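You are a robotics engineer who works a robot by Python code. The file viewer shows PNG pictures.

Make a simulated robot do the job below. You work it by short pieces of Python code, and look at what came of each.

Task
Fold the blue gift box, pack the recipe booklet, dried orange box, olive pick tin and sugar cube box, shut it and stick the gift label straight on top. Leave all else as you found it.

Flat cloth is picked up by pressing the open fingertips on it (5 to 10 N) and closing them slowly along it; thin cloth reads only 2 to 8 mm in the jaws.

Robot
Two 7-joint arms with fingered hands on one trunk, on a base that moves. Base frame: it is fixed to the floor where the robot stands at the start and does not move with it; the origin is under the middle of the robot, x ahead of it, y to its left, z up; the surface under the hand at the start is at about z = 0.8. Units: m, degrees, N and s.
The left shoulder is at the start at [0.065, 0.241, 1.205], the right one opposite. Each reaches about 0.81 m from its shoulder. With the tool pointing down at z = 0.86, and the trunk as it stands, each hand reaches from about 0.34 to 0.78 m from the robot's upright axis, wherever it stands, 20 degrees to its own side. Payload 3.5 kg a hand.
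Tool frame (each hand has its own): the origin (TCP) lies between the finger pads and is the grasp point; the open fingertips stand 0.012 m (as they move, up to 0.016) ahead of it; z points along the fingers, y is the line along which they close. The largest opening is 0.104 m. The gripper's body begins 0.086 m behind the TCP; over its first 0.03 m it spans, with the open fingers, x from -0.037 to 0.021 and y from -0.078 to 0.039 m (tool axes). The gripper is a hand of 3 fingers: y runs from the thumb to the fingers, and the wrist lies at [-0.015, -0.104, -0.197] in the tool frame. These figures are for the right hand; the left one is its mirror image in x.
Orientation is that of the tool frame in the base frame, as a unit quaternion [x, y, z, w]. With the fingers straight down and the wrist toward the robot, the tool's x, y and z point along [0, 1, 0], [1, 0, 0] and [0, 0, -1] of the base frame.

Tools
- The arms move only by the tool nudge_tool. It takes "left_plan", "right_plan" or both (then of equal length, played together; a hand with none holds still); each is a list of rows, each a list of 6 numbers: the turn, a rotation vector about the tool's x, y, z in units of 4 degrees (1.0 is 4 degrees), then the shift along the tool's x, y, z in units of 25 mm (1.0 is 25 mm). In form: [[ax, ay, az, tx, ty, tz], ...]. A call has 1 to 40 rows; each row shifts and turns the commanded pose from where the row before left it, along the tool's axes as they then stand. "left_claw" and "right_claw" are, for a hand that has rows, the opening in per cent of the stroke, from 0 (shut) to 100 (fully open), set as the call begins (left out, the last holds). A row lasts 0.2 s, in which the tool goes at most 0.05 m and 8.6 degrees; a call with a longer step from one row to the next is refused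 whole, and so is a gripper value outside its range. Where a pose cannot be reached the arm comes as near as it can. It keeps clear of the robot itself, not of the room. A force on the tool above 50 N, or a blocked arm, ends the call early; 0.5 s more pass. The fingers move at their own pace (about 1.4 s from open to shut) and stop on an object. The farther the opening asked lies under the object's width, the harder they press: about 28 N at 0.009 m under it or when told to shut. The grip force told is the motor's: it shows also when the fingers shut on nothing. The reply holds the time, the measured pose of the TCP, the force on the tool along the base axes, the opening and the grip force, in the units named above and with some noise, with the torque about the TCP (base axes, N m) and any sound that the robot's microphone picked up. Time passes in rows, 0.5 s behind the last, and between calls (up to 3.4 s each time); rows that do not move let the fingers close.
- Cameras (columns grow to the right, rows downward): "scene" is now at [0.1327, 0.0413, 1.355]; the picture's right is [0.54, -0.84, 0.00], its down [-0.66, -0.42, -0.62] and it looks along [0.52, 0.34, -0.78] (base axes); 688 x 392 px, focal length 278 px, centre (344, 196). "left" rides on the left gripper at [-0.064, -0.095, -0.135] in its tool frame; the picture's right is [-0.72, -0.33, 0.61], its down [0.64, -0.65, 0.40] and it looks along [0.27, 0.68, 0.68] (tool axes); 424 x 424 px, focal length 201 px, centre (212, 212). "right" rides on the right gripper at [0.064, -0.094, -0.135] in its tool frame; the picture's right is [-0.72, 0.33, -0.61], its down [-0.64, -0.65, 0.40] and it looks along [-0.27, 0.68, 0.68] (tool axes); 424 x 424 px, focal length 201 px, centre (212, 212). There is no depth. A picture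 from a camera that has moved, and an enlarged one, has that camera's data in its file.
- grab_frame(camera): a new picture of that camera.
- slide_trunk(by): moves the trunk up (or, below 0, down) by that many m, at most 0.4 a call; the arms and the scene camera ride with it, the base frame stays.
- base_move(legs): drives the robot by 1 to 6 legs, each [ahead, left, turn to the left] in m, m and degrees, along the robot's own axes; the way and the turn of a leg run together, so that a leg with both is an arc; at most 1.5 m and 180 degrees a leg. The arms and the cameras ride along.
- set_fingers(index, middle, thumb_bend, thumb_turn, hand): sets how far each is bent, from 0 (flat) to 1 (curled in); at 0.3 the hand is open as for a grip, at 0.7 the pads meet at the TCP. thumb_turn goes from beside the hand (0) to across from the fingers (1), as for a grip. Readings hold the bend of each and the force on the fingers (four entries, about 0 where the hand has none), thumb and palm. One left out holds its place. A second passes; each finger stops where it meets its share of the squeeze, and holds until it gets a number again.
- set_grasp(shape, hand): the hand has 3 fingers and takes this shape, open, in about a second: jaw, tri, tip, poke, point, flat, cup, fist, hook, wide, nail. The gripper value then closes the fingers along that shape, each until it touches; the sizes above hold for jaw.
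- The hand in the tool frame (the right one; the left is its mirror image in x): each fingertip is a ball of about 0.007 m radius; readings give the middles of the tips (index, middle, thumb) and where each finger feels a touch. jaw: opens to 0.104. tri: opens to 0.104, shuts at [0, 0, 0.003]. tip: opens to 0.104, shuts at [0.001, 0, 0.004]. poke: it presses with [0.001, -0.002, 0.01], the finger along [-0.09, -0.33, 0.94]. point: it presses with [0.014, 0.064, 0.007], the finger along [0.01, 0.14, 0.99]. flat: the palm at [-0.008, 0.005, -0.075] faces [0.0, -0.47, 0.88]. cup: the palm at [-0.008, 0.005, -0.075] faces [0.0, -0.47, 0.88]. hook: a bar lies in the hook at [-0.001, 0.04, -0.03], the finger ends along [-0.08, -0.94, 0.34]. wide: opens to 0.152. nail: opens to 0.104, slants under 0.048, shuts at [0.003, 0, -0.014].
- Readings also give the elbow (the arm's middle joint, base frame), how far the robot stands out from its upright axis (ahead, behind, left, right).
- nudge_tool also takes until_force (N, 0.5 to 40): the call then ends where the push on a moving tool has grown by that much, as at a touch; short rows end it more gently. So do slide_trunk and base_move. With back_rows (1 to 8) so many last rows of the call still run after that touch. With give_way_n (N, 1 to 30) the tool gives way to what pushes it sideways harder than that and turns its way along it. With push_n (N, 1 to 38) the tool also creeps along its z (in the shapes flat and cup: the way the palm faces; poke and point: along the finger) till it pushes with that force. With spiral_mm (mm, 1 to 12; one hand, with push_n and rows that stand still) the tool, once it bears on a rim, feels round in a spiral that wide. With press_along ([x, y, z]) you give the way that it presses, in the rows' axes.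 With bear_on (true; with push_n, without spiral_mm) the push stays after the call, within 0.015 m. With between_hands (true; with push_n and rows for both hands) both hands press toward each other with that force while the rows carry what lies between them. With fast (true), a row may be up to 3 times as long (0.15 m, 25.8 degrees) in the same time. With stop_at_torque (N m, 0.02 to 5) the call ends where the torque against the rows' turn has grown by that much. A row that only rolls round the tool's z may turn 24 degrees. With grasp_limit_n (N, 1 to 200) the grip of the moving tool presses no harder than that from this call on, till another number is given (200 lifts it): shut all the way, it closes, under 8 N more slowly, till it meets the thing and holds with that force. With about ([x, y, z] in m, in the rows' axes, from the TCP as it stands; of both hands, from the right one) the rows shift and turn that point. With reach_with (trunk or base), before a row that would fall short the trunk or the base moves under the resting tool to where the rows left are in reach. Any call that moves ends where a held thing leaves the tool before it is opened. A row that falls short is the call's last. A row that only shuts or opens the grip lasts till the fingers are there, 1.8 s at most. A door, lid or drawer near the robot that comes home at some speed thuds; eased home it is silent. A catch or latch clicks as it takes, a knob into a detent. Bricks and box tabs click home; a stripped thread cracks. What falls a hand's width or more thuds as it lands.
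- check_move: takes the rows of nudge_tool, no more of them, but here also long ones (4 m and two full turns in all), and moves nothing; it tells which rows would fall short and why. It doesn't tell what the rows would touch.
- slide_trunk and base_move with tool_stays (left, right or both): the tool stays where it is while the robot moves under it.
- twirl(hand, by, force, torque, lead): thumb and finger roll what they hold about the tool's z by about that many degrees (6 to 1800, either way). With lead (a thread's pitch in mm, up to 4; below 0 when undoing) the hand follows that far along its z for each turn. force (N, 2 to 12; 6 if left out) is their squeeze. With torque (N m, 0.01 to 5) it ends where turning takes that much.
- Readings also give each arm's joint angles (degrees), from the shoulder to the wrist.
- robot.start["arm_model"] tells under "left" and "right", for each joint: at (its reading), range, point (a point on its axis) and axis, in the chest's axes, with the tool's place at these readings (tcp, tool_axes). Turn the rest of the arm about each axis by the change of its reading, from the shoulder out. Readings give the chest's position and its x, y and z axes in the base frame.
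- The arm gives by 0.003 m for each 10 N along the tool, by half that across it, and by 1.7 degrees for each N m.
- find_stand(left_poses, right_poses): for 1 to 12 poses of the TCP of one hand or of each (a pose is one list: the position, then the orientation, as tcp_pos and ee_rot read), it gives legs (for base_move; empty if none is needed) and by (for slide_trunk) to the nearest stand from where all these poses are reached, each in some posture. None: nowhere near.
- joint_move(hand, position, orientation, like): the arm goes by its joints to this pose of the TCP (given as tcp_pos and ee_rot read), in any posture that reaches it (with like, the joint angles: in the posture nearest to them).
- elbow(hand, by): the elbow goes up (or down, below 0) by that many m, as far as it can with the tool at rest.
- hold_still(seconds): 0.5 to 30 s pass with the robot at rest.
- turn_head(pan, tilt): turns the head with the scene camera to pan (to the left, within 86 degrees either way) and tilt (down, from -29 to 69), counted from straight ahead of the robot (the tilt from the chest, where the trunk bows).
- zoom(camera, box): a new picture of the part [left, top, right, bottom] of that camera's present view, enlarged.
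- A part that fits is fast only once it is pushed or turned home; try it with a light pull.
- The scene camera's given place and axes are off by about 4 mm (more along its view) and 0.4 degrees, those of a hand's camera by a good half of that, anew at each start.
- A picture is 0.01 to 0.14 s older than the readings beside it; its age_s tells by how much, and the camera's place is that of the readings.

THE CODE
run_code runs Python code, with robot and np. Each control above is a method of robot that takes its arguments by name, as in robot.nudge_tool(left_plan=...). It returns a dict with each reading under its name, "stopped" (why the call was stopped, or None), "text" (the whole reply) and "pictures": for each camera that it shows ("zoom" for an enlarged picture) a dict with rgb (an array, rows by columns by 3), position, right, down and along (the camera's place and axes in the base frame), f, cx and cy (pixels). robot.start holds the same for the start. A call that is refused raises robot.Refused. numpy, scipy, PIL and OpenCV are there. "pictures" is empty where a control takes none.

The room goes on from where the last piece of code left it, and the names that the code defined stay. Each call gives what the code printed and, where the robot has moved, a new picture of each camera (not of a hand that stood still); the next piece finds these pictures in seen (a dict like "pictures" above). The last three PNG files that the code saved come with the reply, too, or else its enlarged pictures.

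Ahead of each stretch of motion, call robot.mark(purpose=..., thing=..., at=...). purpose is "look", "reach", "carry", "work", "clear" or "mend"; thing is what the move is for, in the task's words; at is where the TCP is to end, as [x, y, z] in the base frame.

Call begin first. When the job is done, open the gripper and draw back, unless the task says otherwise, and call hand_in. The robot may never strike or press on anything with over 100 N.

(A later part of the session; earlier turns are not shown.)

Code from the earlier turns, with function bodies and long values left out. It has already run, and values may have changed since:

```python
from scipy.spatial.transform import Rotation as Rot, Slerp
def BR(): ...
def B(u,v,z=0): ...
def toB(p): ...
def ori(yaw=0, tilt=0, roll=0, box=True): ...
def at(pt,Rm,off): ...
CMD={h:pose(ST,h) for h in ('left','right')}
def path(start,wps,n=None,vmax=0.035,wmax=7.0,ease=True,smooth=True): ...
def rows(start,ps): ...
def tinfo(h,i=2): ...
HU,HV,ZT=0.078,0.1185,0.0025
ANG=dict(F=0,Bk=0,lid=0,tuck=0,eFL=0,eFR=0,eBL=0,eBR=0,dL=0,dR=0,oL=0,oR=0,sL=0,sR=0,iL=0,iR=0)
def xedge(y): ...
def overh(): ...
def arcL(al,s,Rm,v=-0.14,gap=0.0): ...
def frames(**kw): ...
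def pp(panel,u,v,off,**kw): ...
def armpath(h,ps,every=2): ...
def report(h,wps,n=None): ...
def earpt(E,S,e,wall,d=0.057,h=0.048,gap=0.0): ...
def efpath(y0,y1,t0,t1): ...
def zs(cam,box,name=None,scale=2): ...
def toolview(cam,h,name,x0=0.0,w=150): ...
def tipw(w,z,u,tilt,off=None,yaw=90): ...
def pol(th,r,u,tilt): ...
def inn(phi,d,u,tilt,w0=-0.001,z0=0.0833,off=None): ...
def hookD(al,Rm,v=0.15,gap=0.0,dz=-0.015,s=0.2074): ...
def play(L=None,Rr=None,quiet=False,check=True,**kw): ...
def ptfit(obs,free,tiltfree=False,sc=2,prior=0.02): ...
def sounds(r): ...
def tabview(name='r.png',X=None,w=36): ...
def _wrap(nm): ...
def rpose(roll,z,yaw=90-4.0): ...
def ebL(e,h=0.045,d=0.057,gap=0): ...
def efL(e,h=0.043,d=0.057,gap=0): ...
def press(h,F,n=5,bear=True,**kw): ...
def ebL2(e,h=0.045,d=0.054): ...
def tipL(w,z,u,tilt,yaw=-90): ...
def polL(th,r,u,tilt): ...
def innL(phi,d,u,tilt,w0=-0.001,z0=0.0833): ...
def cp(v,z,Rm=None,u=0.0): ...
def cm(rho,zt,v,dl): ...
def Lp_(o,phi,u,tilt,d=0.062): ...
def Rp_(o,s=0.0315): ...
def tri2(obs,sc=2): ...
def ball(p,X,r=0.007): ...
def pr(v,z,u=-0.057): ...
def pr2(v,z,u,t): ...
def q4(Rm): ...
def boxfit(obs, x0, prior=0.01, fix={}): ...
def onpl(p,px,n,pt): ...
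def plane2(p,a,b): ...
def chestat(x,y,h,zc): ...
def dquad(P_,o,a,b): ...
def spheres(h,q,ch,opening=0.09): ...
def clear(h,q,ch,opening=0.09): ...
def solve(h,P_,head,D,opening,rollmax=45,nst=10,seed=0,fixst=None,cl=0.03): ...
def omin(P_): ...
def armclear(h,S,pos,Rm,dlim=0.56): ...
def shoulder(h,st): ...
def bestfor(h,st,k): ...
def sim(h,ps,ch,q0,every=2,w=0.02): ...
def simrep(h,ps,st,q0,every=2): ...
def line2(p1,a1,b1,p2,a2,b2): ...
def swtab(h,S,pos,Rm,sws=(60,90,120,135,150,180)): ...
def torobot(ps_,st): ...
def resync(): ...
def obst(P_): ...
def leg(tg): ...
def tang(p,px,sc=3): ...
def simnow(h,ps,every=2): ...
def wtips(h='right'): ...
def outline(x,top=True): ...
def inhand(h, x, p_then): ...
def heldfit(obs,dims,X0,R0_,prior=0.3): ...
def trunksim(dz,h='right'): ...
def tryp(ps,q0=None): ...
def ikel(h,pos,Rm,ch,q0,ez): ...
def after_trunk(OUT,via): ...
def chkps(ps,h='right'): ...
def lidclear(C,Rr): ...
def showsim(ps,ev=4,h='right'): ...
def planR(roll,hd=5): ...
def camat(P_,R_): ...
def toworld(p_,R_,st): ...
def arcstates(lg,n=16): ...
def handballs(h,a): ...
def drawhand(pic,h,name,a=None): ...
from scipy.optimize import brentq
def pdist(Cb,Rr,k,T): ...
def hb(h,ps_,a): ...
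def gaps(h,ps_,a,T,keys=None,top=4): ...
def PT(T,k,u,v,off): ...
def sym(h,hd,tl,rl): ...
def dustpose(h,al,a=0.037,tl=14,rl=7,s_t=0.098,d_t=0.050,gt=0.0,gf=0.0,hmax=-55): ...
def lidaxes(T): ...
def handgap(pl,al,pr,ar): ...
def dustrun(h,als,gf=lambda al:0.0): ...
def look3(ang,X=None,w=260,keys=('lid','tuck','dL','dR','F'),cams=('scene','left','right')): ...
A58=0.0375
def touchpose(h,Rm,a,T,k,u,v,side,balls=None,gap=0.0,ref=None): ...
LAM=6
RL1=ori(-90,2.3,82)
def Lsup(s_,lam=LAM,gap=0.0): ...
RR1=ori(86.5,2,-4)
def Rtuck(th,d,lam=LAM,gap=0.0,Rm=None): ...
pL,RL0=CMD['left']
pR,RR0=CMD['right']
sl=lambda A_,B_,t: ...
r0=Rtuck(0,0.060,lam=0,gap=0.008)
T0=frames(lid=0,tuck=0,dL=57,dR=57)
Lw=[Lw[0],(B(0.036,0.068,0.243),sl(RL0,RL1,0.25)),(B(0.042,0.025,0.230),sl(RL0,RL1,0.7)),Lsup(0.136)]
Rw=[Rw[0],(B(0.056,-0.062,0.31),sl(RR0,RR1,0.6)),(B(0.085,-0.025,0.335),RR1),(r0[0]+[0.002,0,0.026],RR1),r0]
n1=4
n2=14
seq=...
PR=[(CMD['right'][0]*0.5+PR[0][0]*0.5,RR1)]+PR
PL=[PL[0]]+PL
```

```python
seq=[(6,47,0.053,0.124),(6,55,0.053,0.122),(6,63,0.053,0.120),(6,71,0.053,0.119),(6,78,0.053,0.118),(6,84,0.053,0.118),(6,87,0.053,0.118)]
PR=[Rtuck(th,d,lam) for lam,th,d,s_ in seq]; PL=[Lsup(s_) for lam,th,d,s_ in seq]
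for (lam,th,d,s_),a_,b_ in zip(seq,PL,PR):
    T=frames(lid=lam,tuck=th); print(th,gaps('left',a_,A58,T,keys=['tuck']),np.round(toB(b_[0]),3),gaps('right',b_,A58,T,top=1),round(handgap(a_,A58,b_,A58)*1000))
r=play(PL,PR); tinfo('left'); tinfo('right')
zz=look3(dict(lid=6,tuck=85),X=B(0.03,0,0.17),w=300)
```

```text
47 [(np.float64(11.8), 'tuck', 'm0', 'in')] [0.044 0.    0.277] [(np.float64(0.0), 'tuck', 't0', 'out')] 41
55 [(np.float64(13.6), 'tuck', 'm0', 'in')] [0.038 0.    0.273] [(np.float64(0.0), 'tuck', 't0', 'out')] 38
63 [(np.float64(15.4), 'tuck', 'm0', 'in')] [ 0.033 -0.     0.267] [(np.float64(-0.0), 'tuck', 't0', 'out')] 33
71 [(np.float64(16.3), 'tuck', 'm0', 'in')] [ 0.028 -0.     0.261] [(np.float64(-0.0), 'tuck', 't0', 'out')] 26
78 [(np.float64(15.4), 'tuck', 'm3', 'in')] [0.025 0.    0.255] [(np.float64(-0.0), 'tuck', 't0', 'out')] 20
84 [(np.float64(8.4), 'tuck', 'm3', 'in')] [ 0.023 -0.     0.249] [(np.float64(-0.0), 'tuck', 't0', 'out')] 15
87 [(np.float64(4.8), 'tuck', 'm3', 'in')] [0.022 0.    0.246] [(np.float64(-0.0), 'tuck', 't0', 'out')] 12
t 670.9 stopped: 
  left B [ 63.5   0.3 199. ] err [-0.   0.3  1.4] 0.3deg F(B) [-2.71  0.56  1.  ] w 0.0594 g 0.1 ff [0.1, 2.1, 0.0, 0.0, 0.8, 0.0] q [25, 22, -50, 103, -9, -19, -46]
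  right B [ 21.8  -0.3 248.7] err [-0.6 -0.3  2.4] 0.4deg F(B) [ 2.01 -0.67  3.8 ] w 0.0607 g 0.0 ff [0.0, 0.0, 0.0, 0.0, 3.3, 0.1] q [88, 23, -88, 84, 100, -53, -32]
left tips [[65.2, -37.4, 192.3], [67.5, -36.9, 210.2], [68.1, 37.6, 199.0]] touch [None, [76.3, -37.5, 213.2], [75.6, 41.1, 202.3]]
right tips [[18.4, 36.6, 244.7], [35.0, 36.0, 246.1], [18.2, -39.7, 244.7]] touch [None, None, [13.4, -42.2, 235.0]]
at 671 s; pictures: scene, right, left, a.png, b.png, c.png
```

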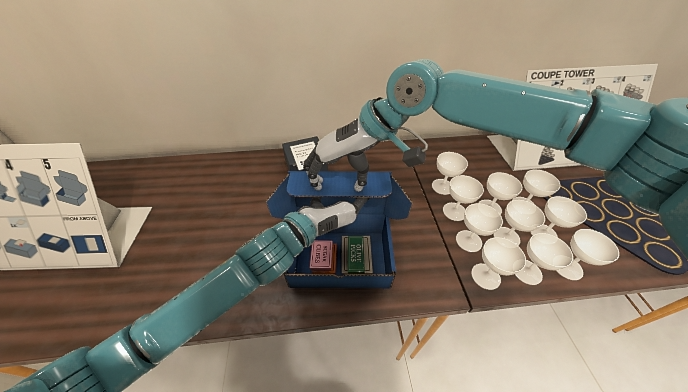

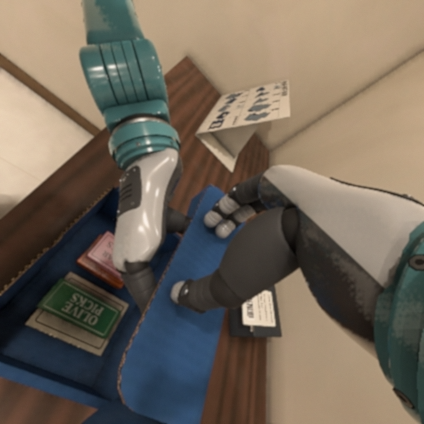

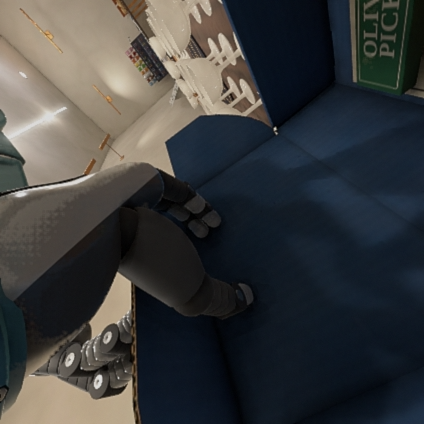

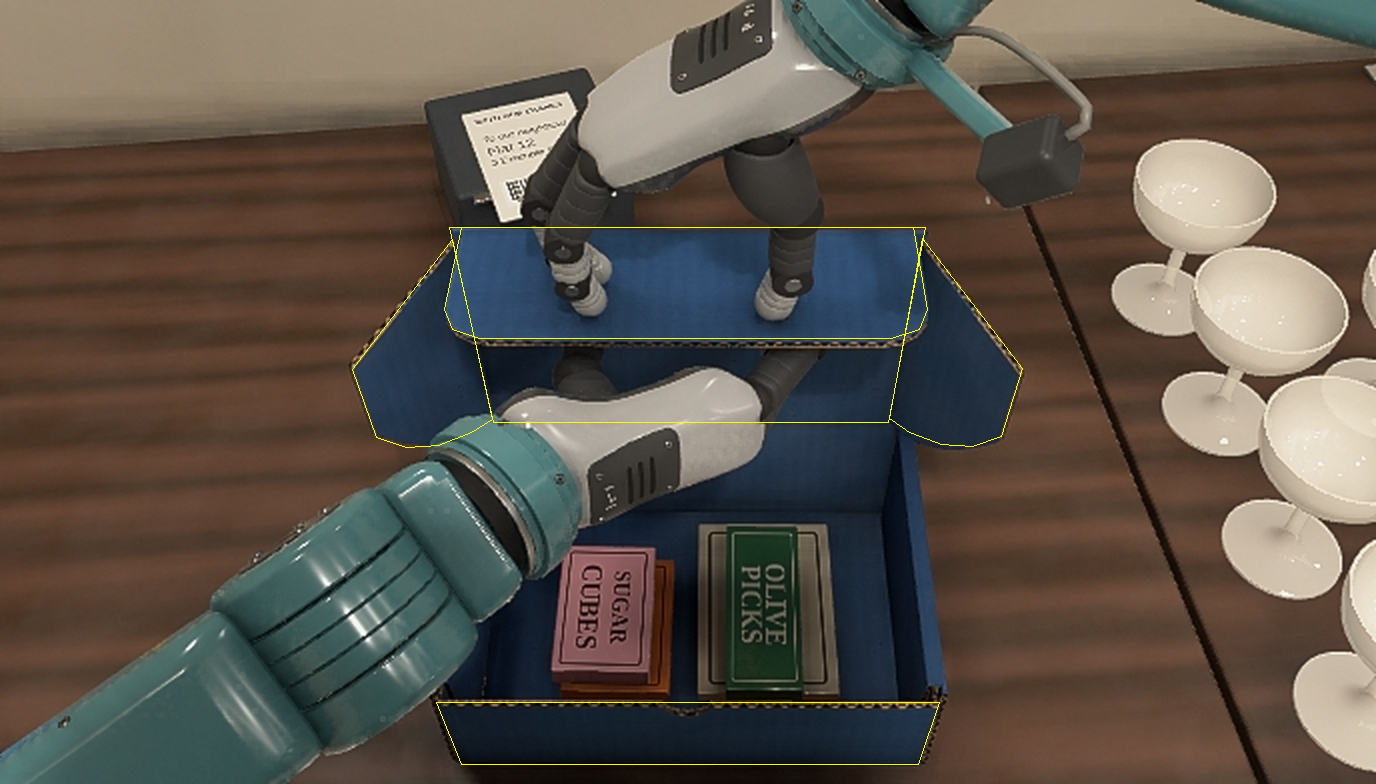

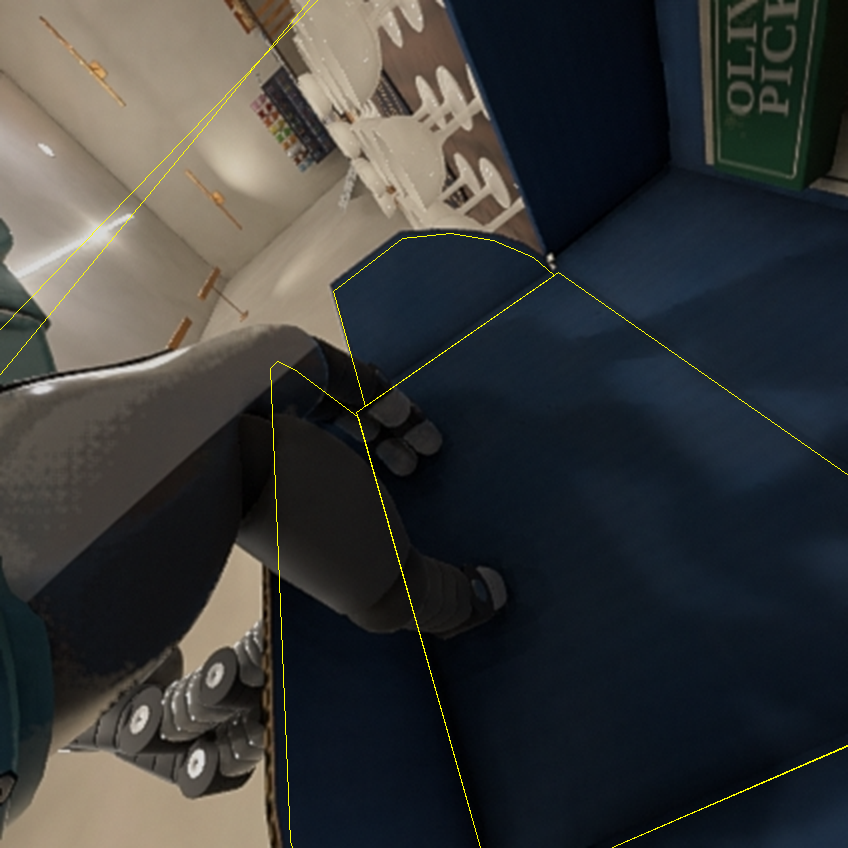

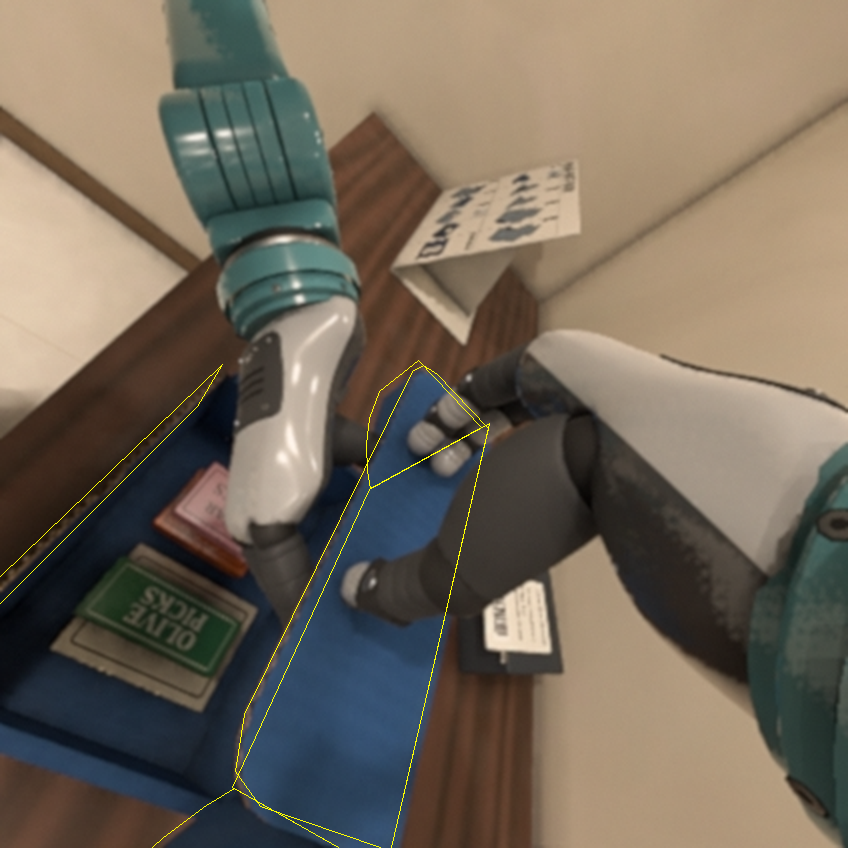

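```python
ANG['tuck']=47; ANG['lid']=3
def Rlid(lam):
    # rotation that takes the upright (phi=90) attitude along with the lid
    phi=180-ANG['Bk']-lam
    return BR()@Rot.from_euler('y',-(90-phi),degrees=True).as_matrix()@BR().T
def sidepose(h,lam,al,tl,rl,a=A58,s_t=0.108,d_t=0.045,gt=0.0,gf=0.0,tuck=47,frac=1.0,hd=None):
    S_='L' if h=='left' else 'R'; sg=1 if h=='left' else -1; T=frames(**{'d'+S_:al,'lid':lam,'tuck':tuck}); N,C,Rr=handballs(h,a)
    th=np.array([n in('t0','t1','t2') for n in N]); fi=np.array([n in('i0','i1','m0','m1','i2','m2') for n in N]); t0=C[N.index('t0')]
    def mk(hd):
        Rm=Rlid(lam)@sym(h,hd,tl,rl)
        def g(off):
            ps_=at(PT(T,'d'+S_,.156+s_t,sg*(.1083+d_t),off),Rm,t0); _,Cb,_=hb(h,ps_,a); d,nz=pdist(Cb[th],Rr[th],'d'+S_,T); return np.where((nz>0)&(d<0),-0.01,d).min()-gt
        off=brentq(g,0.004,0.04); return at(PT(T,'d'+S_,.156+s_t,sg*(.1083+d_t),off),Rm,t0)
    def f(hd):
        _,Cb,_=hb(h,mk(hd),a); d,nz=pdist(Cb[fi],Rr[fi],'lid',T); return np.where((nz>0)&(np.abs(Cb[fi][:,1])<0.108),-0.02,d).min()-gf
    if hd is None: hd=brentq(f,-75,-5)
    return mk(hd),hd,T
def lidco(T,p):
    L=np.linalg.inv(T['lid'])@np.r_[toB(p),1]; return np.round(np.array([L[0]-.156,L[1],ZT-L[2]])*1000,1)
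for tl in(-10,0,10,20):
  for rl in(-15,-30,-45):
    try: ps_,hd,T=sidepose('left',3,99,tl,rl)
    except Exception as e: print(tl,rl,'x'); continue
    N,Cb,Rr=hb('left',ps_,A58); oth=np.array([n not in('t0','t1','i0','m0','i1','m1') for n in N])
    g_=min((round(pdist(Cb[oth],Rr[oth],k,T)[0].min()*1000,1),k,np.array(N)[oth][pdist(Cb[oth],Rr[oth],k,T)[0].argmin()]) for k in('lid','tuck','dL'))
    print(tl,rl,'hd',round(hd,1),'i0',lidco(T,B(*Cb[0])),'m0',lidco(T,B(*Cb[N.index('m0')])),'wr',lidco(T,B(*Cb[N.index('wr')])),g_,gaps('left',ps_,A58,T,top=2))
print(xedge(-0.11))
```

```text
-10 -15 hd -36.5 i0 [95.9 58.1  8.5] m0 [91.5 71.3 18.3] wr [305.4 182.8 -29. ] (np.float64(-5.4), 'tuck', np.str_('t4')) [(np.float64(-5.4), 'tuck', 't4', 'out'), (np.float64(0.0), 'dL', 't0', 'out')]
-10 -30 hd -34.7 i0 [98.7 57.5  8.5] m0 [90.2 69.6 16.9] wr [280.9 223.4  -3.5] (np.float64(10.0), 'tuck', np.str_('t4')) [(np.float64(0.0), 'dL', 't0', 'out'), (np.float64(-0.0), 'lid', 'i0', 'out')]
-10 -45 hd -33.5 i0 [102.2  57.    8.5] m0 [90.2 67.  15.1] wr [244.7 258.2  16.6] (np.float64(15.7), 'dL', np.str_('t2')) [(np.float64(0.0), 'dL', 't0', 'out'), (np.float64(0.0), 'lid', 'i0', 'out')]
0 -15 hd -40.0 i0 [108.6  56.7   8.5] m0 [104.2  69.3  19. ] wr [297.3 203.  -53.5] (np.float64(1.6), 'tuck', np.str_('t4')) [(np.float64(0.0), 'dL', 't0', 'out'), (np.float64(-0.0), 'lid', 'i0', 'out')]
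0 -30 hd -40.2 i0 [110.1  56.7   8.5] m0 [101.6  68.   18. ] wr [273.7 238.7 -22.9] (np.float64(13.8), 'dL', np.str_('t2')) [(np.float64(0.0), 'dL', 't0', 'out'), (np.float64(-0.0), 'lid', 'i0', 'out')]
0 -45 hd -40.7 i0 [111.5  56.8   8.5] m0 [99.5 65.9 16.3] wr [238.8 268.1   3.7] (np.float64(17.5), 'dL', np.str_('t2')) [(np.float64(0.0), 'dL', 't0', 'out'), (np.float64(0.0), 'lid', 'i0', 'out')]
10 -15 hd -41.6 i0 [121.3  58.4   8.5] m0 [116.9  70.7  19.4] wr [283.4 222.8 -78.6] (np.float64(7.9), 'lid', np.str_('i2')) [(np.float64(0.0), 'dL', 't0', 'out'), (np.float64(-0.0), 'lid', 'i0', 'out')]
10 -30 hd -44.3 i0 [121.6  58.4   8.5] m0 [113.1  69.   18.8] wr [261.2 255.2 -43.1] (np.float64(13.7), 'lid', np.str_('i2')) [(np.float64(0.0), 'dL', 't0', 'out'), (np.float64(0.0), 'lid', 'i0', 'out')]
10 -45 hd -47.0 i0 [120.9  58.3   8.5] m0 [108.9  66.5  17.3] wr [228.6 279.4  -9.7] (np.float64(19.7), 'dL', np.str_('t2')) [(np.float64(0.0), 'dL', 't0', 'out'), (np.float64(-0.0), 'lid', 'i0', 'out')]
20 -15 hd -41.3 i0 [133.8  63.3   8.5] m0 [129.4  75.6  19.3] wr [ 264.   239.  -105.6] (np.float64(11.2), 'tuck', np.str_('i2')) [(np.float64(0.0), 'dL', 't0', 'out'), (np.float64(0.0), 'lid', 'i0', 'out')]
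20 -30 hd -46.9 i0 [132.7  62.7   8.5] m0 [124.2  72.8  19.3] wr [243.9 270.5 -64.6] (np.float64(13.5), 'tuck', np.str_('i2')) [(np.float64(0.0), 'dL', 't0', 'out'), (np.float64(-0.0), 'lid', 'i0', 'out')]
20 -45 hd -52.5 i0 [130.   61.4   8.5] m0 [117.9  68.7  18. ] wr [214.4 291.  -23.6] (np.float64(17.6), 'lid', np.str_('i2')) [(np.float64(0.0), 'dL', 't0', 'out'), (np.float64(-0.0), 'lid', 'i0', 'out')]
0.31878
at 671 s; pictures: none, as the robot has not moved
```

```python
SP=dict(tl=5,rl=-30)
def off(ps_,du=0,dv=0,dz=0): return (ps_[0]+BR()@np.array([du,dv,dz]),ps_[1])
gL,hdL,_=sidepose('left',3,99,**SP); gR,hdR,_=sidepose('right',3,99,**SP); print(hdL,hdR,np.round(toB(gL[0]),3))
preL=off(gL,0.006,0.040,0.004); preR=off(gR,0.006,-0.040,0.004)
pL,RL0=CMD['left']; pR,RR0=CMD['right']
Lw=[(B(0.030,0.006,0.199),RL0),(B(-0.012,0.05,0.205),sl(RL0,gL[1],0.25)),(B(-0.015,0.125,0.228),sl(RL0,gL[1],0.62)),off(preL,-0.04,0.04,0.045),off(preL,0.002,0.028,0.036),preL]
Rw=[(B(0.036,-0.002,0.280),RR0),(B(0.058,-0.03,0.312),sl(RR0,gR[1],0.15)),(B(0.075,-0.10,0.305),sl(RR0,gR[1],0.6)),off(preR,0.008,-0.012,0.06),preR]
PL=path(CMD['left'],Lw,24); PR=path(CMD['right'],Rw,24)
for i,(a_,b_) in enumerate(zip(PL,PR)):
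    T=frames(lid=3 if i>3 else 6,tuck=47 if i>3 else (80,72,62,52)[i])
    print(i,np.round(toB(a_[0]),3),gaps('left',a_,A58,T,top=1),np.round(toB(b_[0]),3),gaps('right',b_,A58,T,top=1),round(handgap(a_,A58,b_,A58)*1000))
print(chkps(PL,'left')); print(chkps(PR,'right'))
low={h:[sidepose(h,lam,99,s_t=0.108-0.010*min(1,(lam-3)/35),**SP)[0] for lam in np.arange(3,57,4.0)] for h in('left','right')}
showsim(PL+low['left'],4,'left'); showsim(PR+low['right'],4,'right')
for ps,h in((PL,'left'),(PR,'right')): print(np.linalg.norm(np.array(rows(CMD[h],ps))[:,:3],axis=1).max()*4,np.linalg.norm(np.array(rows(CMD[h],ps))[:,3:],axis=1).max()*25)
```

```text
-42.41420096879824 -42.41420096879828 [0.068 0.087 0.194]
0 [0.047 0.002 0.198] [(np.float64(15.9), 'tuck', 'm2', 'in')] [ 0.025 -0.     0.254] [(np.float64(1.3), 'tuck', 't0', 'out')] 23
1 [0.027 0.008 0.199] [(np.float64(25.0), 'tuck', 'm0', 'in')] [ 0.03  -0.001  0.268] [(np.float64(8.4), 'tuck', 't0', 'out')] 37
2 [0.013 0.016 0.2  ] [(np.float64(33.8), 'tuck', 'm0', 'in')] [ 0.037 -0.002  0.282] [(np.float64(14.4), 'tuck', 't0', 'out')] 53
3 [0.001 0.025 0.202] [(np.float64(44.1), 'tuck', 'm0', 'in')] [ 0.046 -0.01   0.297] [(np.float64(20.1), 'tuck', 't0', 'out')] 73
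4 [-0.007  0.035  0.203] [(np.float64(57.7), 'tuck', 'm0', 'in')] [ 0.054 -0.023  0.309] [(np.float64(18.9), 'tuck', 't0', 'out')] 91
5 [-0.011  0.045  0.204] [(np.float64(57.6), 'tuck', 'm1', 'in')] [ 0.059 -0.033  0.312] [(np.float64(22.8), 'tuck', 't0', 'out')] 94
6 [-0.012  0.056  0.206] [(np.float64(53.4), 'tuck', 'm1', 'in')] [ 0.063 -0.043  0.312] [(np.float64(23.2), 'tuck', 't0', 'out')] 94
7 [-0.013  0.067  0.209] [(np.float64(48.0), 'tuck', 'm2', 'in')] [ 0.065 -0.054  0.311] [(np.float64(23.2), 'tuck', 't0', 'out')] 96
8 [-0.014  0.079  0.212] [(np.float64(40.6), 'tuck', 'm2', 'in')] [ 0.068 -0.064  0.31 ] [(np.float64(23.1), 'tuck', 't0', 'out')] 102
9 [-0.014  0.091  0.216] [(np.float64(33.4), 'tuck', 'm2', 'in')] [ 0.07  -0.074  0.309] [(np.float64(23.9), 'tuck', 't0', 'out')] 112
10 [-0.014  0.102  0.22 ] [(np.float64(26.4), 'tuck', 'm2', 'in')] [ 0.072 -0.083  0.308] [(np.float64(26.4), 'tuck', 't0', 'out')] 125
11 [-0.015  0.113  0.224] [(np.float64(19.8), 'tuck', 'm2', 'in')] [ 0.073 -0.092  0.307] [(np.float64(29.5), 'tuck', 't0', 'out')] 141
12 [-0.015  0.122  0.227] [(np.float64(13.6), 'tuck', 'm2', 'in')] [ 0.075 -0.099  0.305] [(np.float64(32.9), 'tuck', 't0', 'out')] 156
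13 [-0.015  0.13   0.23 ] [(np.float64(9.4), 'tuck', 'm2', 'in')] [ 0.076 -0.107  0.302] [(np.float64(36.1), 'tuck', 't0', 'out')] 171
14 [-0.012  0.138  0.233] [(np.float64(6.5), 'tuck', 'm2', 'in')] [ 0.078 -0.115  0.298] [(np.float64(39.6), 'tuck', 't0', 'out')] 187
15 [-0.008  0.146  0.235] [(np.float64(11.7), 'tuck', 'm2', 'out')] [ 0.079 -0.123  0.291] [(np.float64(43.3), 'tuck', 't0', 'out')] 202
16 [-0.002  0.153  0.238] [(np.float64(19.0), 'tuck', 'm2', 'out')] [ 0.08  -0.13   0.284] [(np.float64(41.8), 'tuck', 'i0', 'out')] 217
17 [0.006 0.159 0.24 ] [(np.float64(21.7), 'tuck', 'i1', 'in')] [ 0.081 -0.135  0.275] [(np.float64(36.9), 'tuck', 'i0', 'out')] 229
18 [0.016 0.164 0.242] [(np.float64(23.4), 'dL', 'm0', 'out')] [ 0.081 -0.138  0.265] [(np.float64(31.3), 'tuck', 'i0', 'out')] 235
19 [0.028 0.166 0.243] [(np.float64(23.7), 'dL', 'm0', 'out')] [ 0.081 -0.139  0.254] [(np.float64(24.4), 'lid', 'i0', 'out')] 238
20 [0.05  0.164 0.241] [(np.float64(21.8), 'dL', 'i0', 'out')] [ 0.08  -0.137  0.24 ] [(np.float64(14.6), 'lid', 'i0', 'out')] 230
21 [0.076 0.153 0.232] [(np.float64(14.2), 'lid', 'i0', 'out')] [ 0.078 -0.134  0.223] [(np.float64(10.0), 'lid', 'i0', 'out')] 214
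22 [0.075 0.137 0.213] [(np.float64(7.4), 'lid', 'i0', 'out')] [ 0.075 -0.13   0.207] [(np.float64(3.5), 'dR', 't0', 'out')] 194
23 [0.074 0.127 0.198] [(np.float64(0.4), 'dL', 't0', 'out')] [ 0.074 -0.127  0.198] [(np.float64(0.4), 'dR', 't0', 'out')] 181
every row is in reach
every row is in reach
    [ 0.52 -0.11  1.  ] [ 23  23 -50 106 -10 -21 -46] [0.16 0.22 1.02] [0.34 0.   1.04] 0 52 thumb
    [ 0.47 -0.08  1.  ] [ 17  29 -46 123   2 -38 -38] [0.13 0.25 1.02] [0.29 0.03 1.09] 0 74 fing
    [ 0.47 -0.03  1.01] [ 22  35 -37 128  26 -53 -26] [0.15 0.28 1.04] [0.32 0.07 1.14] 0 54 fing
    [0.46 0.01 1.03] [ 29  41 -29 124  52 -62 -16] [0.17 0.31 1.08] [0.36 0.13 1.19] 0 30 fing
    [0.48 0.04 1.04] [ 37  42 -26 108  74 -69 -10] [0.2  0.31 1.1 ] [0.42 0.18 1.2 ] 0 24 fing
    [0.53 0.05 1.04] [ 51  35 -31  80  88 -76 -10] [0.25 0.28 1.13] [0.52 0.21 1.2 ] 0 45 fing
    [ 0.55 -0.03  0.99] [ 52  26 -39  73  82 -67  -9] [0.27 0.24 1.11] [0.53 0.13 1.15] 0 -1 thumb
    [ 0.52 -0.03  0.98] [ 39  34 -38  93  75 -53 -11] [0.22 0.27 1.08] [0.46 0.14 1.13] 0 -8 hand
    [ 0.49 -0.03  0.96] [ 27  38 -36 104  68 -37 -19] [0.17 0.29 1.06] [0.4  0.14 1.08] 0 25 hand
    [ 0.47 -0.03  0.94] [ 18  41 -40 107  69 -16 -36] [0.13 0.31 1.05] [0.35 0.14 1.03] 0 43 hand
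    [ 0.47 -0.03  0.93] [ 19  44 -45 106  74  -8 -43] [0.13 0.32 1.06] [0.34 0.14 1.01] 0 50 hand
worst (np.float64(-0.008), 'hand', 28)
    [ 0.5  -0.11  1.05] [ 87  22 -86  83 100 -54 -32] [ 0.33 -0.45  1.25] [ 0.5  -0.22  1.25] 0 -5 fing
    [ 0.53 -0.14  1.11] [ 89  23 -78  76 104 -63 -33] [ 0.33 -0.45  1.26] [ 0.53 -0.25  1.3 ] 0 45 thumb
    [ 0.54 -0.18  1.11] [ 86  28 -73  74 105 -65 -28] [ 0.32 -0.48  1.25] [ 0.54 -0.31  1.29] 0 50 thumb
    [ 0.55 -0.21  1.11] [ 82  32 -69  73 106 -65 -21] [ 0.31 -0.5   1.23] [ 0.54 -0.36  1.28] 0 57 thumb
    [ 0.56 -0.24  1.08] [ 76  36 -65  73 106 -63 -14] [ 0.29 -0.52  1.21] [ 0.54 -0.4   1.25] 0 63 thumb
    [ 0.56 -0.25  1.04] [ 69  37 -62  72 104 -59 -10] [ 0.28 -0.52  1.18] [ 0.54 -0.41  1.2 ] 0 40 fing
    [ 0.54 -0.2   0.99] [ 63  32 -63  74  97 -53  -6] [ 0.28 -0.5   1.15] [ 0.53 -0.36  1.15] 0 -1 thumb
    [ 0.51 -0.2   0.98] [ 54  41 -62  94  82 -37  -2] [ 0.24 -0.54  1.13] [ 0.45 -0.36  1.13] 0 -8 hand
    [ 0.49 -0.2   0.96] [ 42  45 -60 105  60 -23   1] [ 0.2  -0.56  1.11] [ 0.39 -0.36  1.08] 0 25 hand
    [ 0.47 -0.2   0.94] [ 26  43 -52 107  41 -11  -3] [ 0.14 -0.55  1.07] [ 0.34 -0.36  1.03] 0 43 hand
    [ 0.47 -0.2   0.93] [ 22  43 -51 106  38  -6  -6] [ 0.13 -0.55  1.06] [ 0.33 -0.36  1.01] 0 50 hand
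worst (np.float64(-0.008), 'hand', 28)
6.329762932682265 29.024497274471212
3.3954006000942902 19.160643561529646
at 671 s; pictures: scene
```

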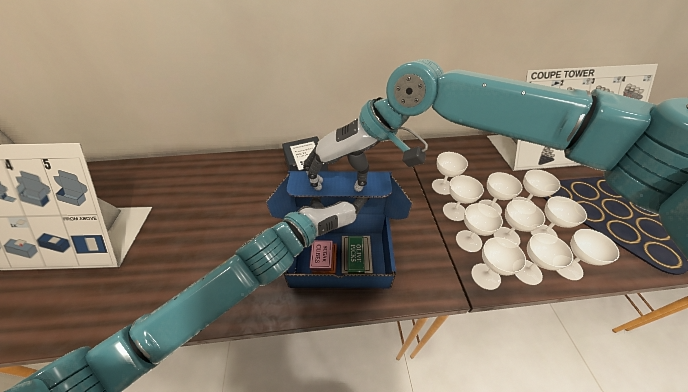

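```python
preL=off(gL,0.009,0.049,0.005); preR=off(gR,0.009,-0.049,0.005)
Lw=[(B(0.030,0.006,0.199),RL0),(B(-0.015,0.055,0.205),sl(RL0,gL[1],0.25)),(B(-0.022,0.135,0.225),sl(RL0,gL[1],0.62)),off(preL,-0.045,0.034,0.042),off(preL,-0.004,0.022,0.034),preL]
Rw=[(B(0.036,-0.002,0.280),RR0),(B(0.058,-0.03,0.310),sl(RR0,gR[1],0.15)),(B(0.075,-0.10,0.300),sl(RR0,gR[1],0.6)),off(preR,0.005,-0.008,0.055),preR]
PL=[CMD['left']]*2+path(CMD['left'],Lw,22); PR=path(CMD['right'],Rw[:2],5,ease=False); PR+=path(PR[-1],Rw[2:],19)
mn=[]
for tk in(42,53):
  for lam in(0.5,5):
    T=frames(lid=lam,tuck=tk); mn.append((min(gaps('left',a_,A58,T,top=1)[0] for a_ in PL[5:]),min(gaps('right',a_,A58,T,top=1)[0] for a_ in PR[4:])))
print(*mn,sep='\n')
robot.mark(purpose='reach',thing='lid and dust flaps of the blue gift box',at=[float(x) for x in gL[0]])
r=play(PL,PR); tinfo('left'); tinfo('right')
zz=look3(dict(lid=3,tuck=47),X=B(0.03,0,0.17),w=300)
```

```text
((np.float64(3.7), 'lid', 'i0', 'out'), (np.float64(3.7), 'lid', 'i0', 'out'))
((np.float64(11.8), 'dL', 't0', 'out'), (np.float64(11.8), 'dR', 't0', 'out'))
((np.float64(3.7), 'lid', 'i0', 'out'), (np.float64(3.7), 'lid', 'i0', 'out'))
((np.float64(9.6), 'tuck', 'm2', 'in'), (np.float64(11.8), 'dR', 't0', 'out'))
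t 676.2 stopped: 
  left B [ 77.1 136.4 199.8] err [0.6 0.6 0.9] 0.2deg F(B) [ 0.2  0.2 -0.4] w 0.0601 g 0.0 ff [0.0, 0.1, 0.0, 0.0, 0.0, 0.1] q [51, 26, -30, 69, 82, -75, -16]
  right B [  77.1 -136.1  197.9] err [ 0.6 -0.3 -1. ] 0.2deg F(B) [-0.8  -0.21 -0.1 ] w 0.06 g 0.2 ff [0.0, 0.0, 0.1, 0.1, 0.0, 0.0] q [75, 38, -81, 70, 119, -48, -19]
left tips [[100.9, 106.5, 202.4], [111.2, 118.5, 193.4], [48.1, 159.5, 194.1]] touch None
right tips [[100.3, -107.0, 199.5], [110.3, -117.4, 191.3], [47.5, -159.4, 193.1]] touch None
at 676 s; pictures: scene, right, left, a.png, b.png, c.png
```

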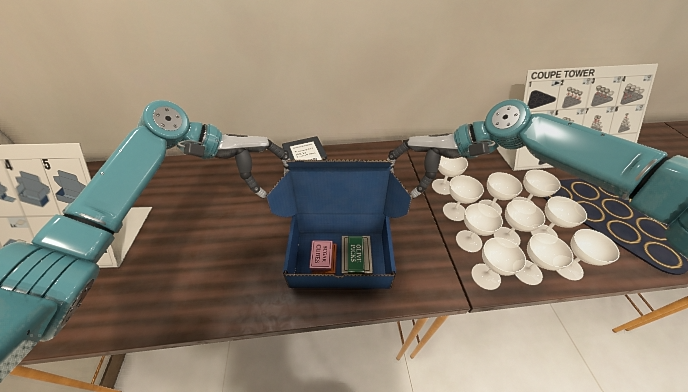

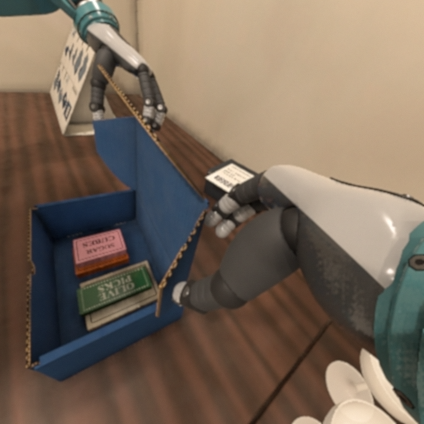

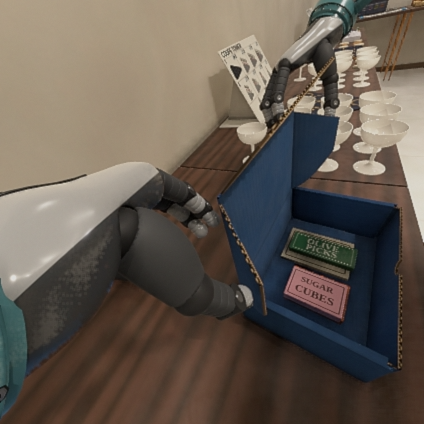

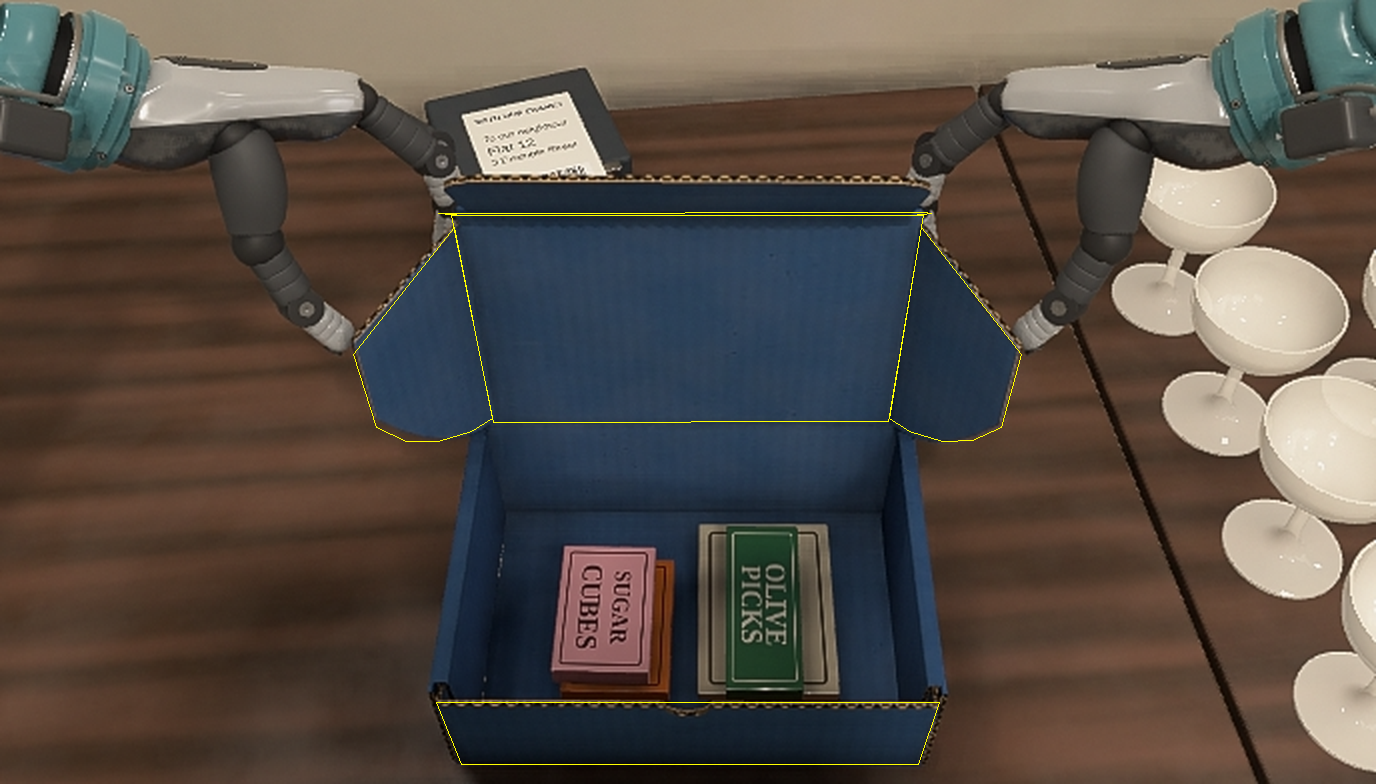

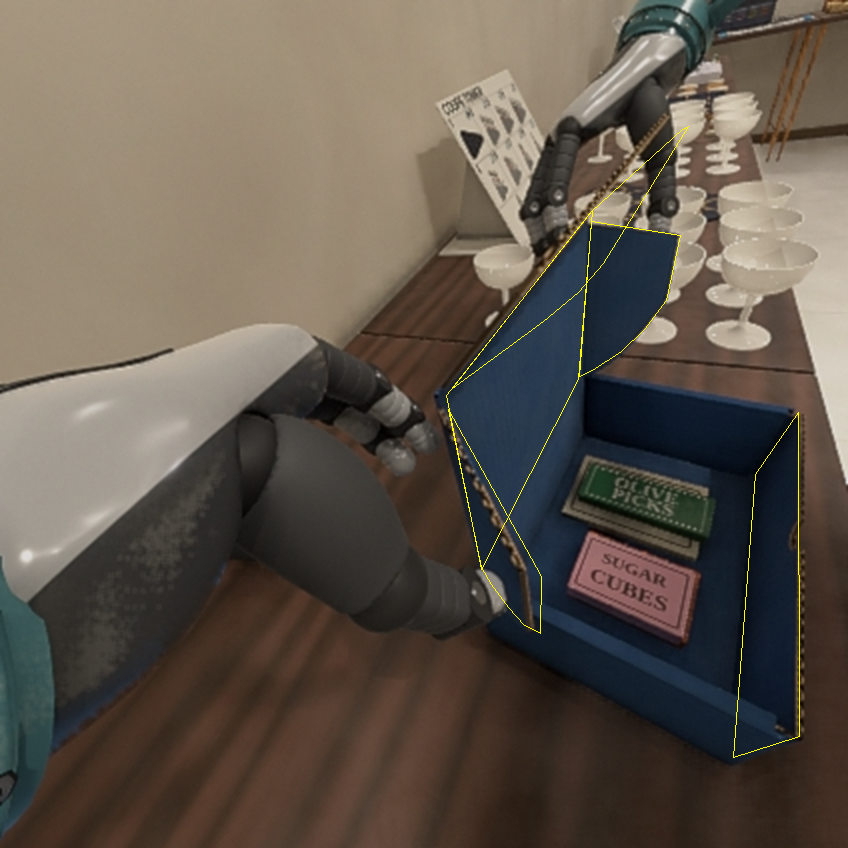

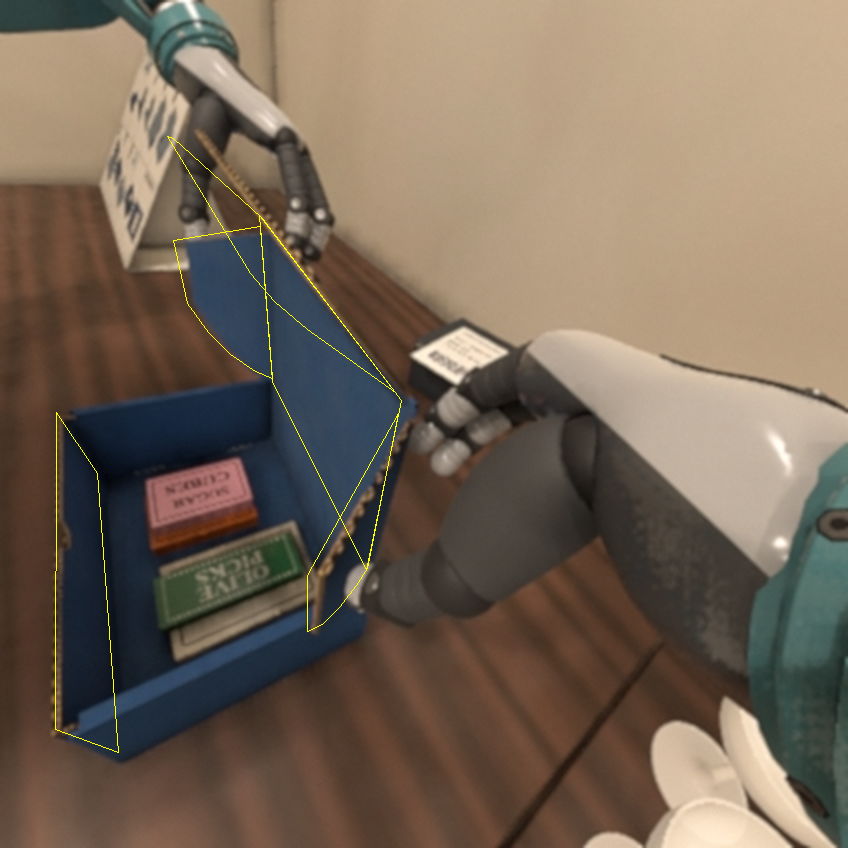

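```python
ANG['tuck']=35
SP=dict(tl=5,rl=-30,tuck=35)
gL,_,_=sidepose('left',3,99,**SP); gR,_,_=sidepose('right',3,99,**SP)
PL=path(CMD['left'],[off(gL,0.003,0.034,0.003),gL],10); PR=path(CMD['right'],[off(gR,0.003,-0.034,0.003),gR],10)
robot.mark(purpose='work',thing='dust flaps and lid of the blue gift box (fold in and lower)',at=[float(x) for x in gL[0]])
r=play(PL,PR); tinfo('left'); tinfo('right')
zz=look3(dict(lid=3,dL=99,dR=99),X=B(0.03,0,0.15),w=260)
```

```text
t 678.6 stopped: 
  left B [ 67.8  87.4 194.1] err [0.3 0.6 0.2] 0.4deg F(B) [1.26 2.62 0.1 ] w 0.0629 g 0.0 ff [0.9, 0.0, 0.0, 0.0, 1.6, 0.0] q [50, 23, -32, 73, 77, -72, -10]
  right B [ 67.4 -86.2 195.1] err [-0.1  0.6  1.2] 0.3deg F(B) [ 0.12 -1.6  -0.1 ] w 0.059 g 0.1 ff [0.6, 0.0, 0.0, 0.0, 1.7, 0.0] q [75, 35, -84, 73, 114, -43, -11]
left tips [[91.7, 57.6, 196.7], [101.9, 69.5, 187.7], [36.7, 109.8, 188.0]] touch [[85.2, 58.2, 196.6], None, [37.8, 103.2, 188.7]]
right tips [[90.6, -57.1, 196.7], [100.6, -67.5, 188.5], [36.6, -110.2, 191.0]] touch [[84.7, -56.8, 197.7], None, [37.8, -104.3, 189.0]]
at 679 s; pictures: scene, right, left, a.png, b.png, c.png
```

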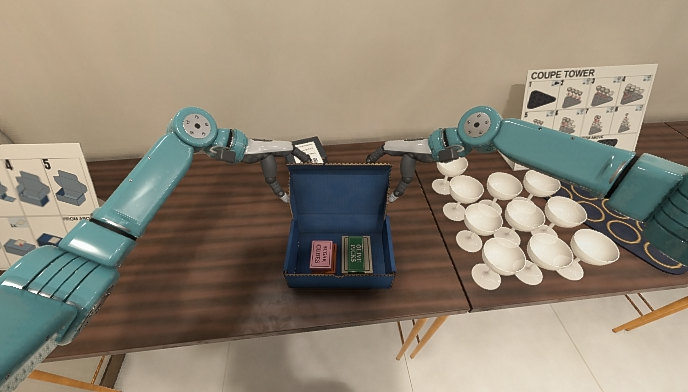

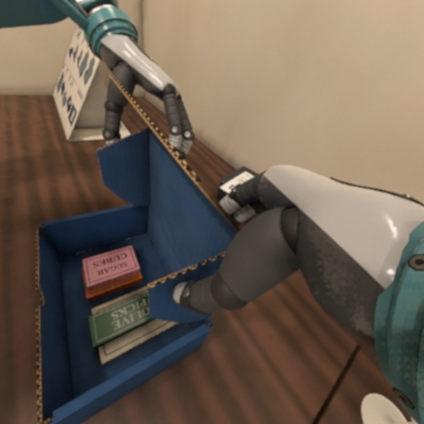

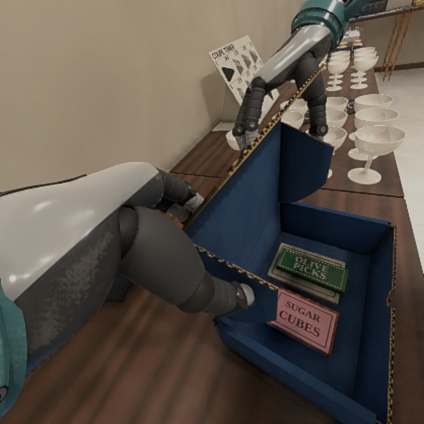

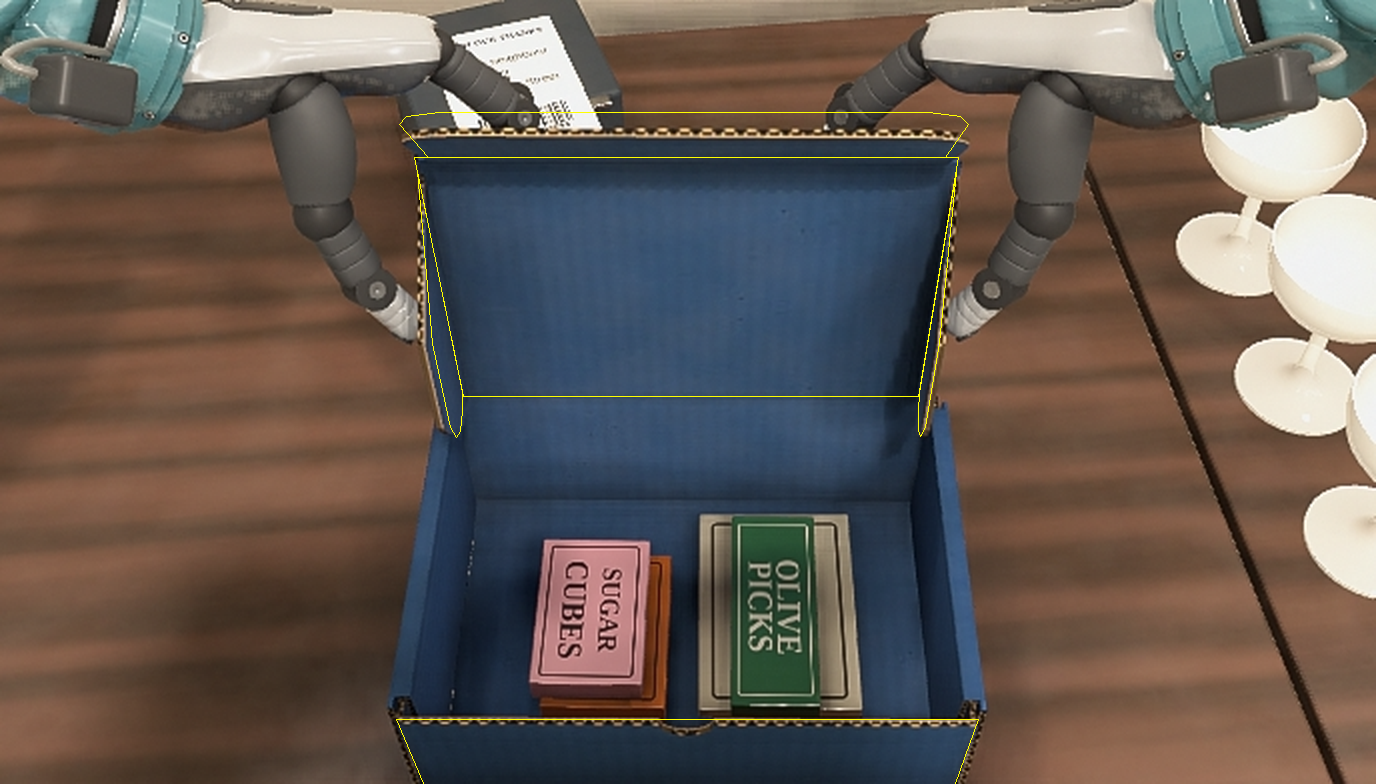

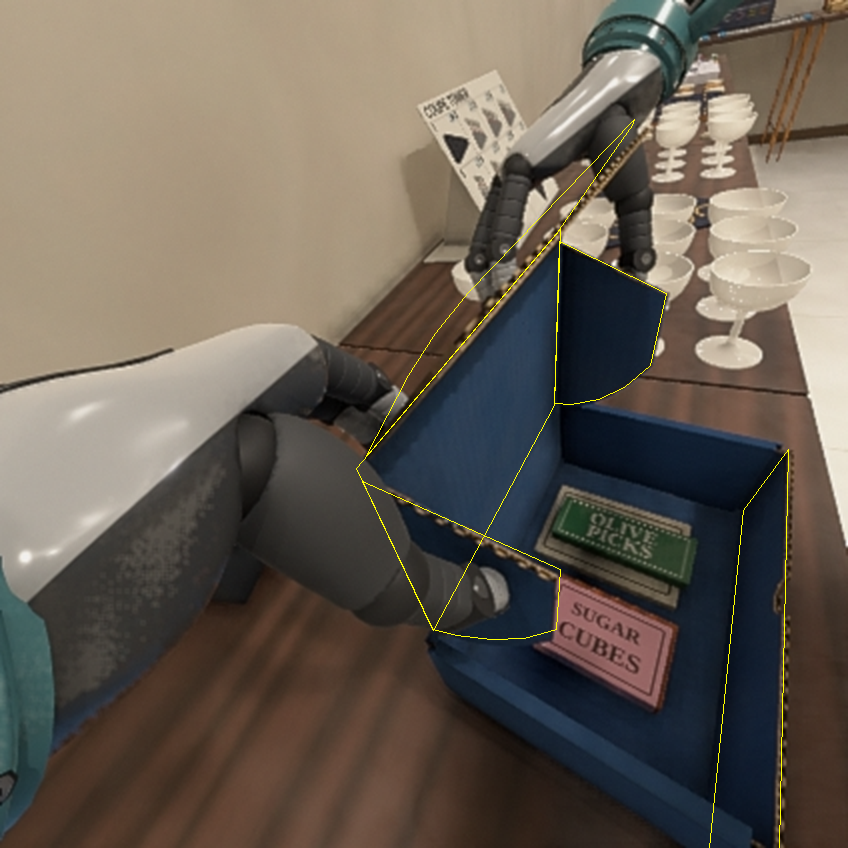

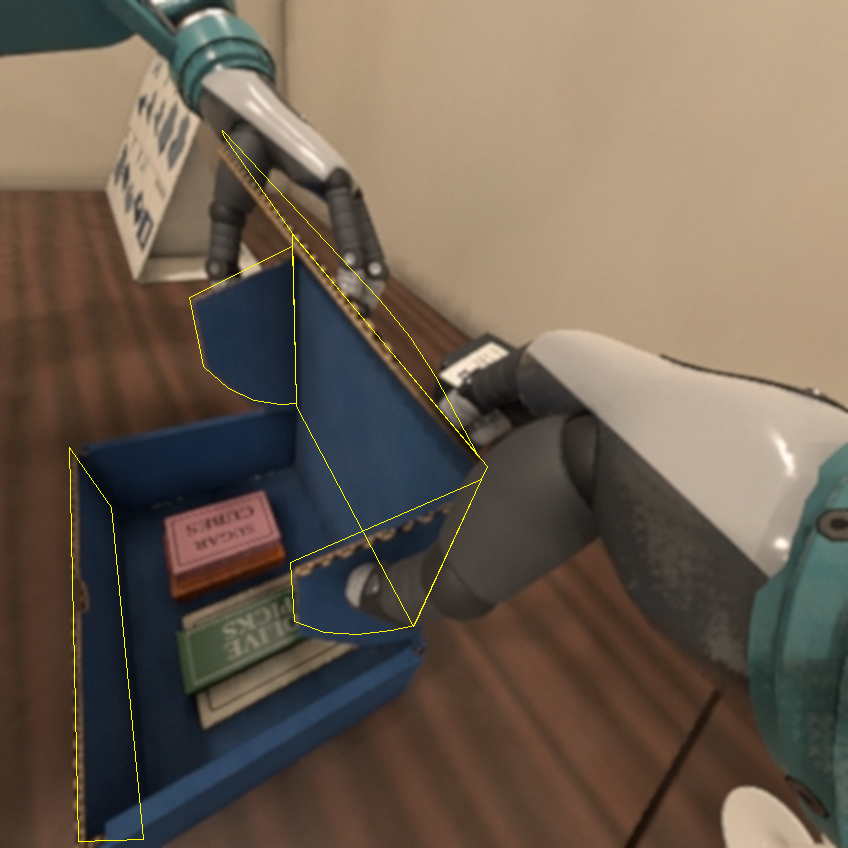

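```python
ANG['tuck']=40; SP['tuck']=40
lams=[4,6.5,10,14,18,22,26,30,33]; ss=[0.106,0.1045,0.103,0.102,0.101,0.100,0.0995,0.099,0.099]
PL=[sidepose('left',l,100,s_t=s_,**SP)[0] for l,s_ in zip(lams,ss)]; PR=[sidepose('right',l,100,s_t=s_,**SP)[0] for l,s_ in zip(lams,ss)]
r=play(PL,PR); tinfo('left'); tinfo('right')
zz=look3(dict(lid=33,dL=99,dR=99),X=B(0.0,0,0.12),w=260)
```

```text
t 681.1 stopped: 
  left B [ 17.4  89.7 164.6] err [0.2 3.7 1.2] 0.6deg F(B) [0.49 0.41 1.  ] w 0.0604 g 0.1 ff [1.5, 0.1, 0.1, 0.1, 1.5, 0.0] q [24, 32, -28, 103, 66, -45, -21]
  right B [ 16.6 -84.9 164.6] err [-0.6  1.1  1.2] 0.2deg F(B) [ 0.82 -1.09  1.  ] w 0.0548 g 1.9 ff [1.8, 0.0, 0.0, 0.1, 1.6, 0.1] q [61, 48, -84, 103, 52, -13, 23]
left tips [[37.0, 59.9, 178.6], [50.2, 72.0, 175.9], [-6.5, 112.7, 145.4]] touch [[32.3, 60.3, 177.0], None, [-5.5, 104.8, 145.4]]
right tips [[35.9, -55.9, 177.7], [45.7, -70.0, 174.6], [-4.2, -106.2, 146.0]] touch [[31.0, -55.8, 175.4], None, [-2.6, -99.8, 147.7]]
at 681 s; pictures: scene, right, left, a.png, b.png, c.png
```

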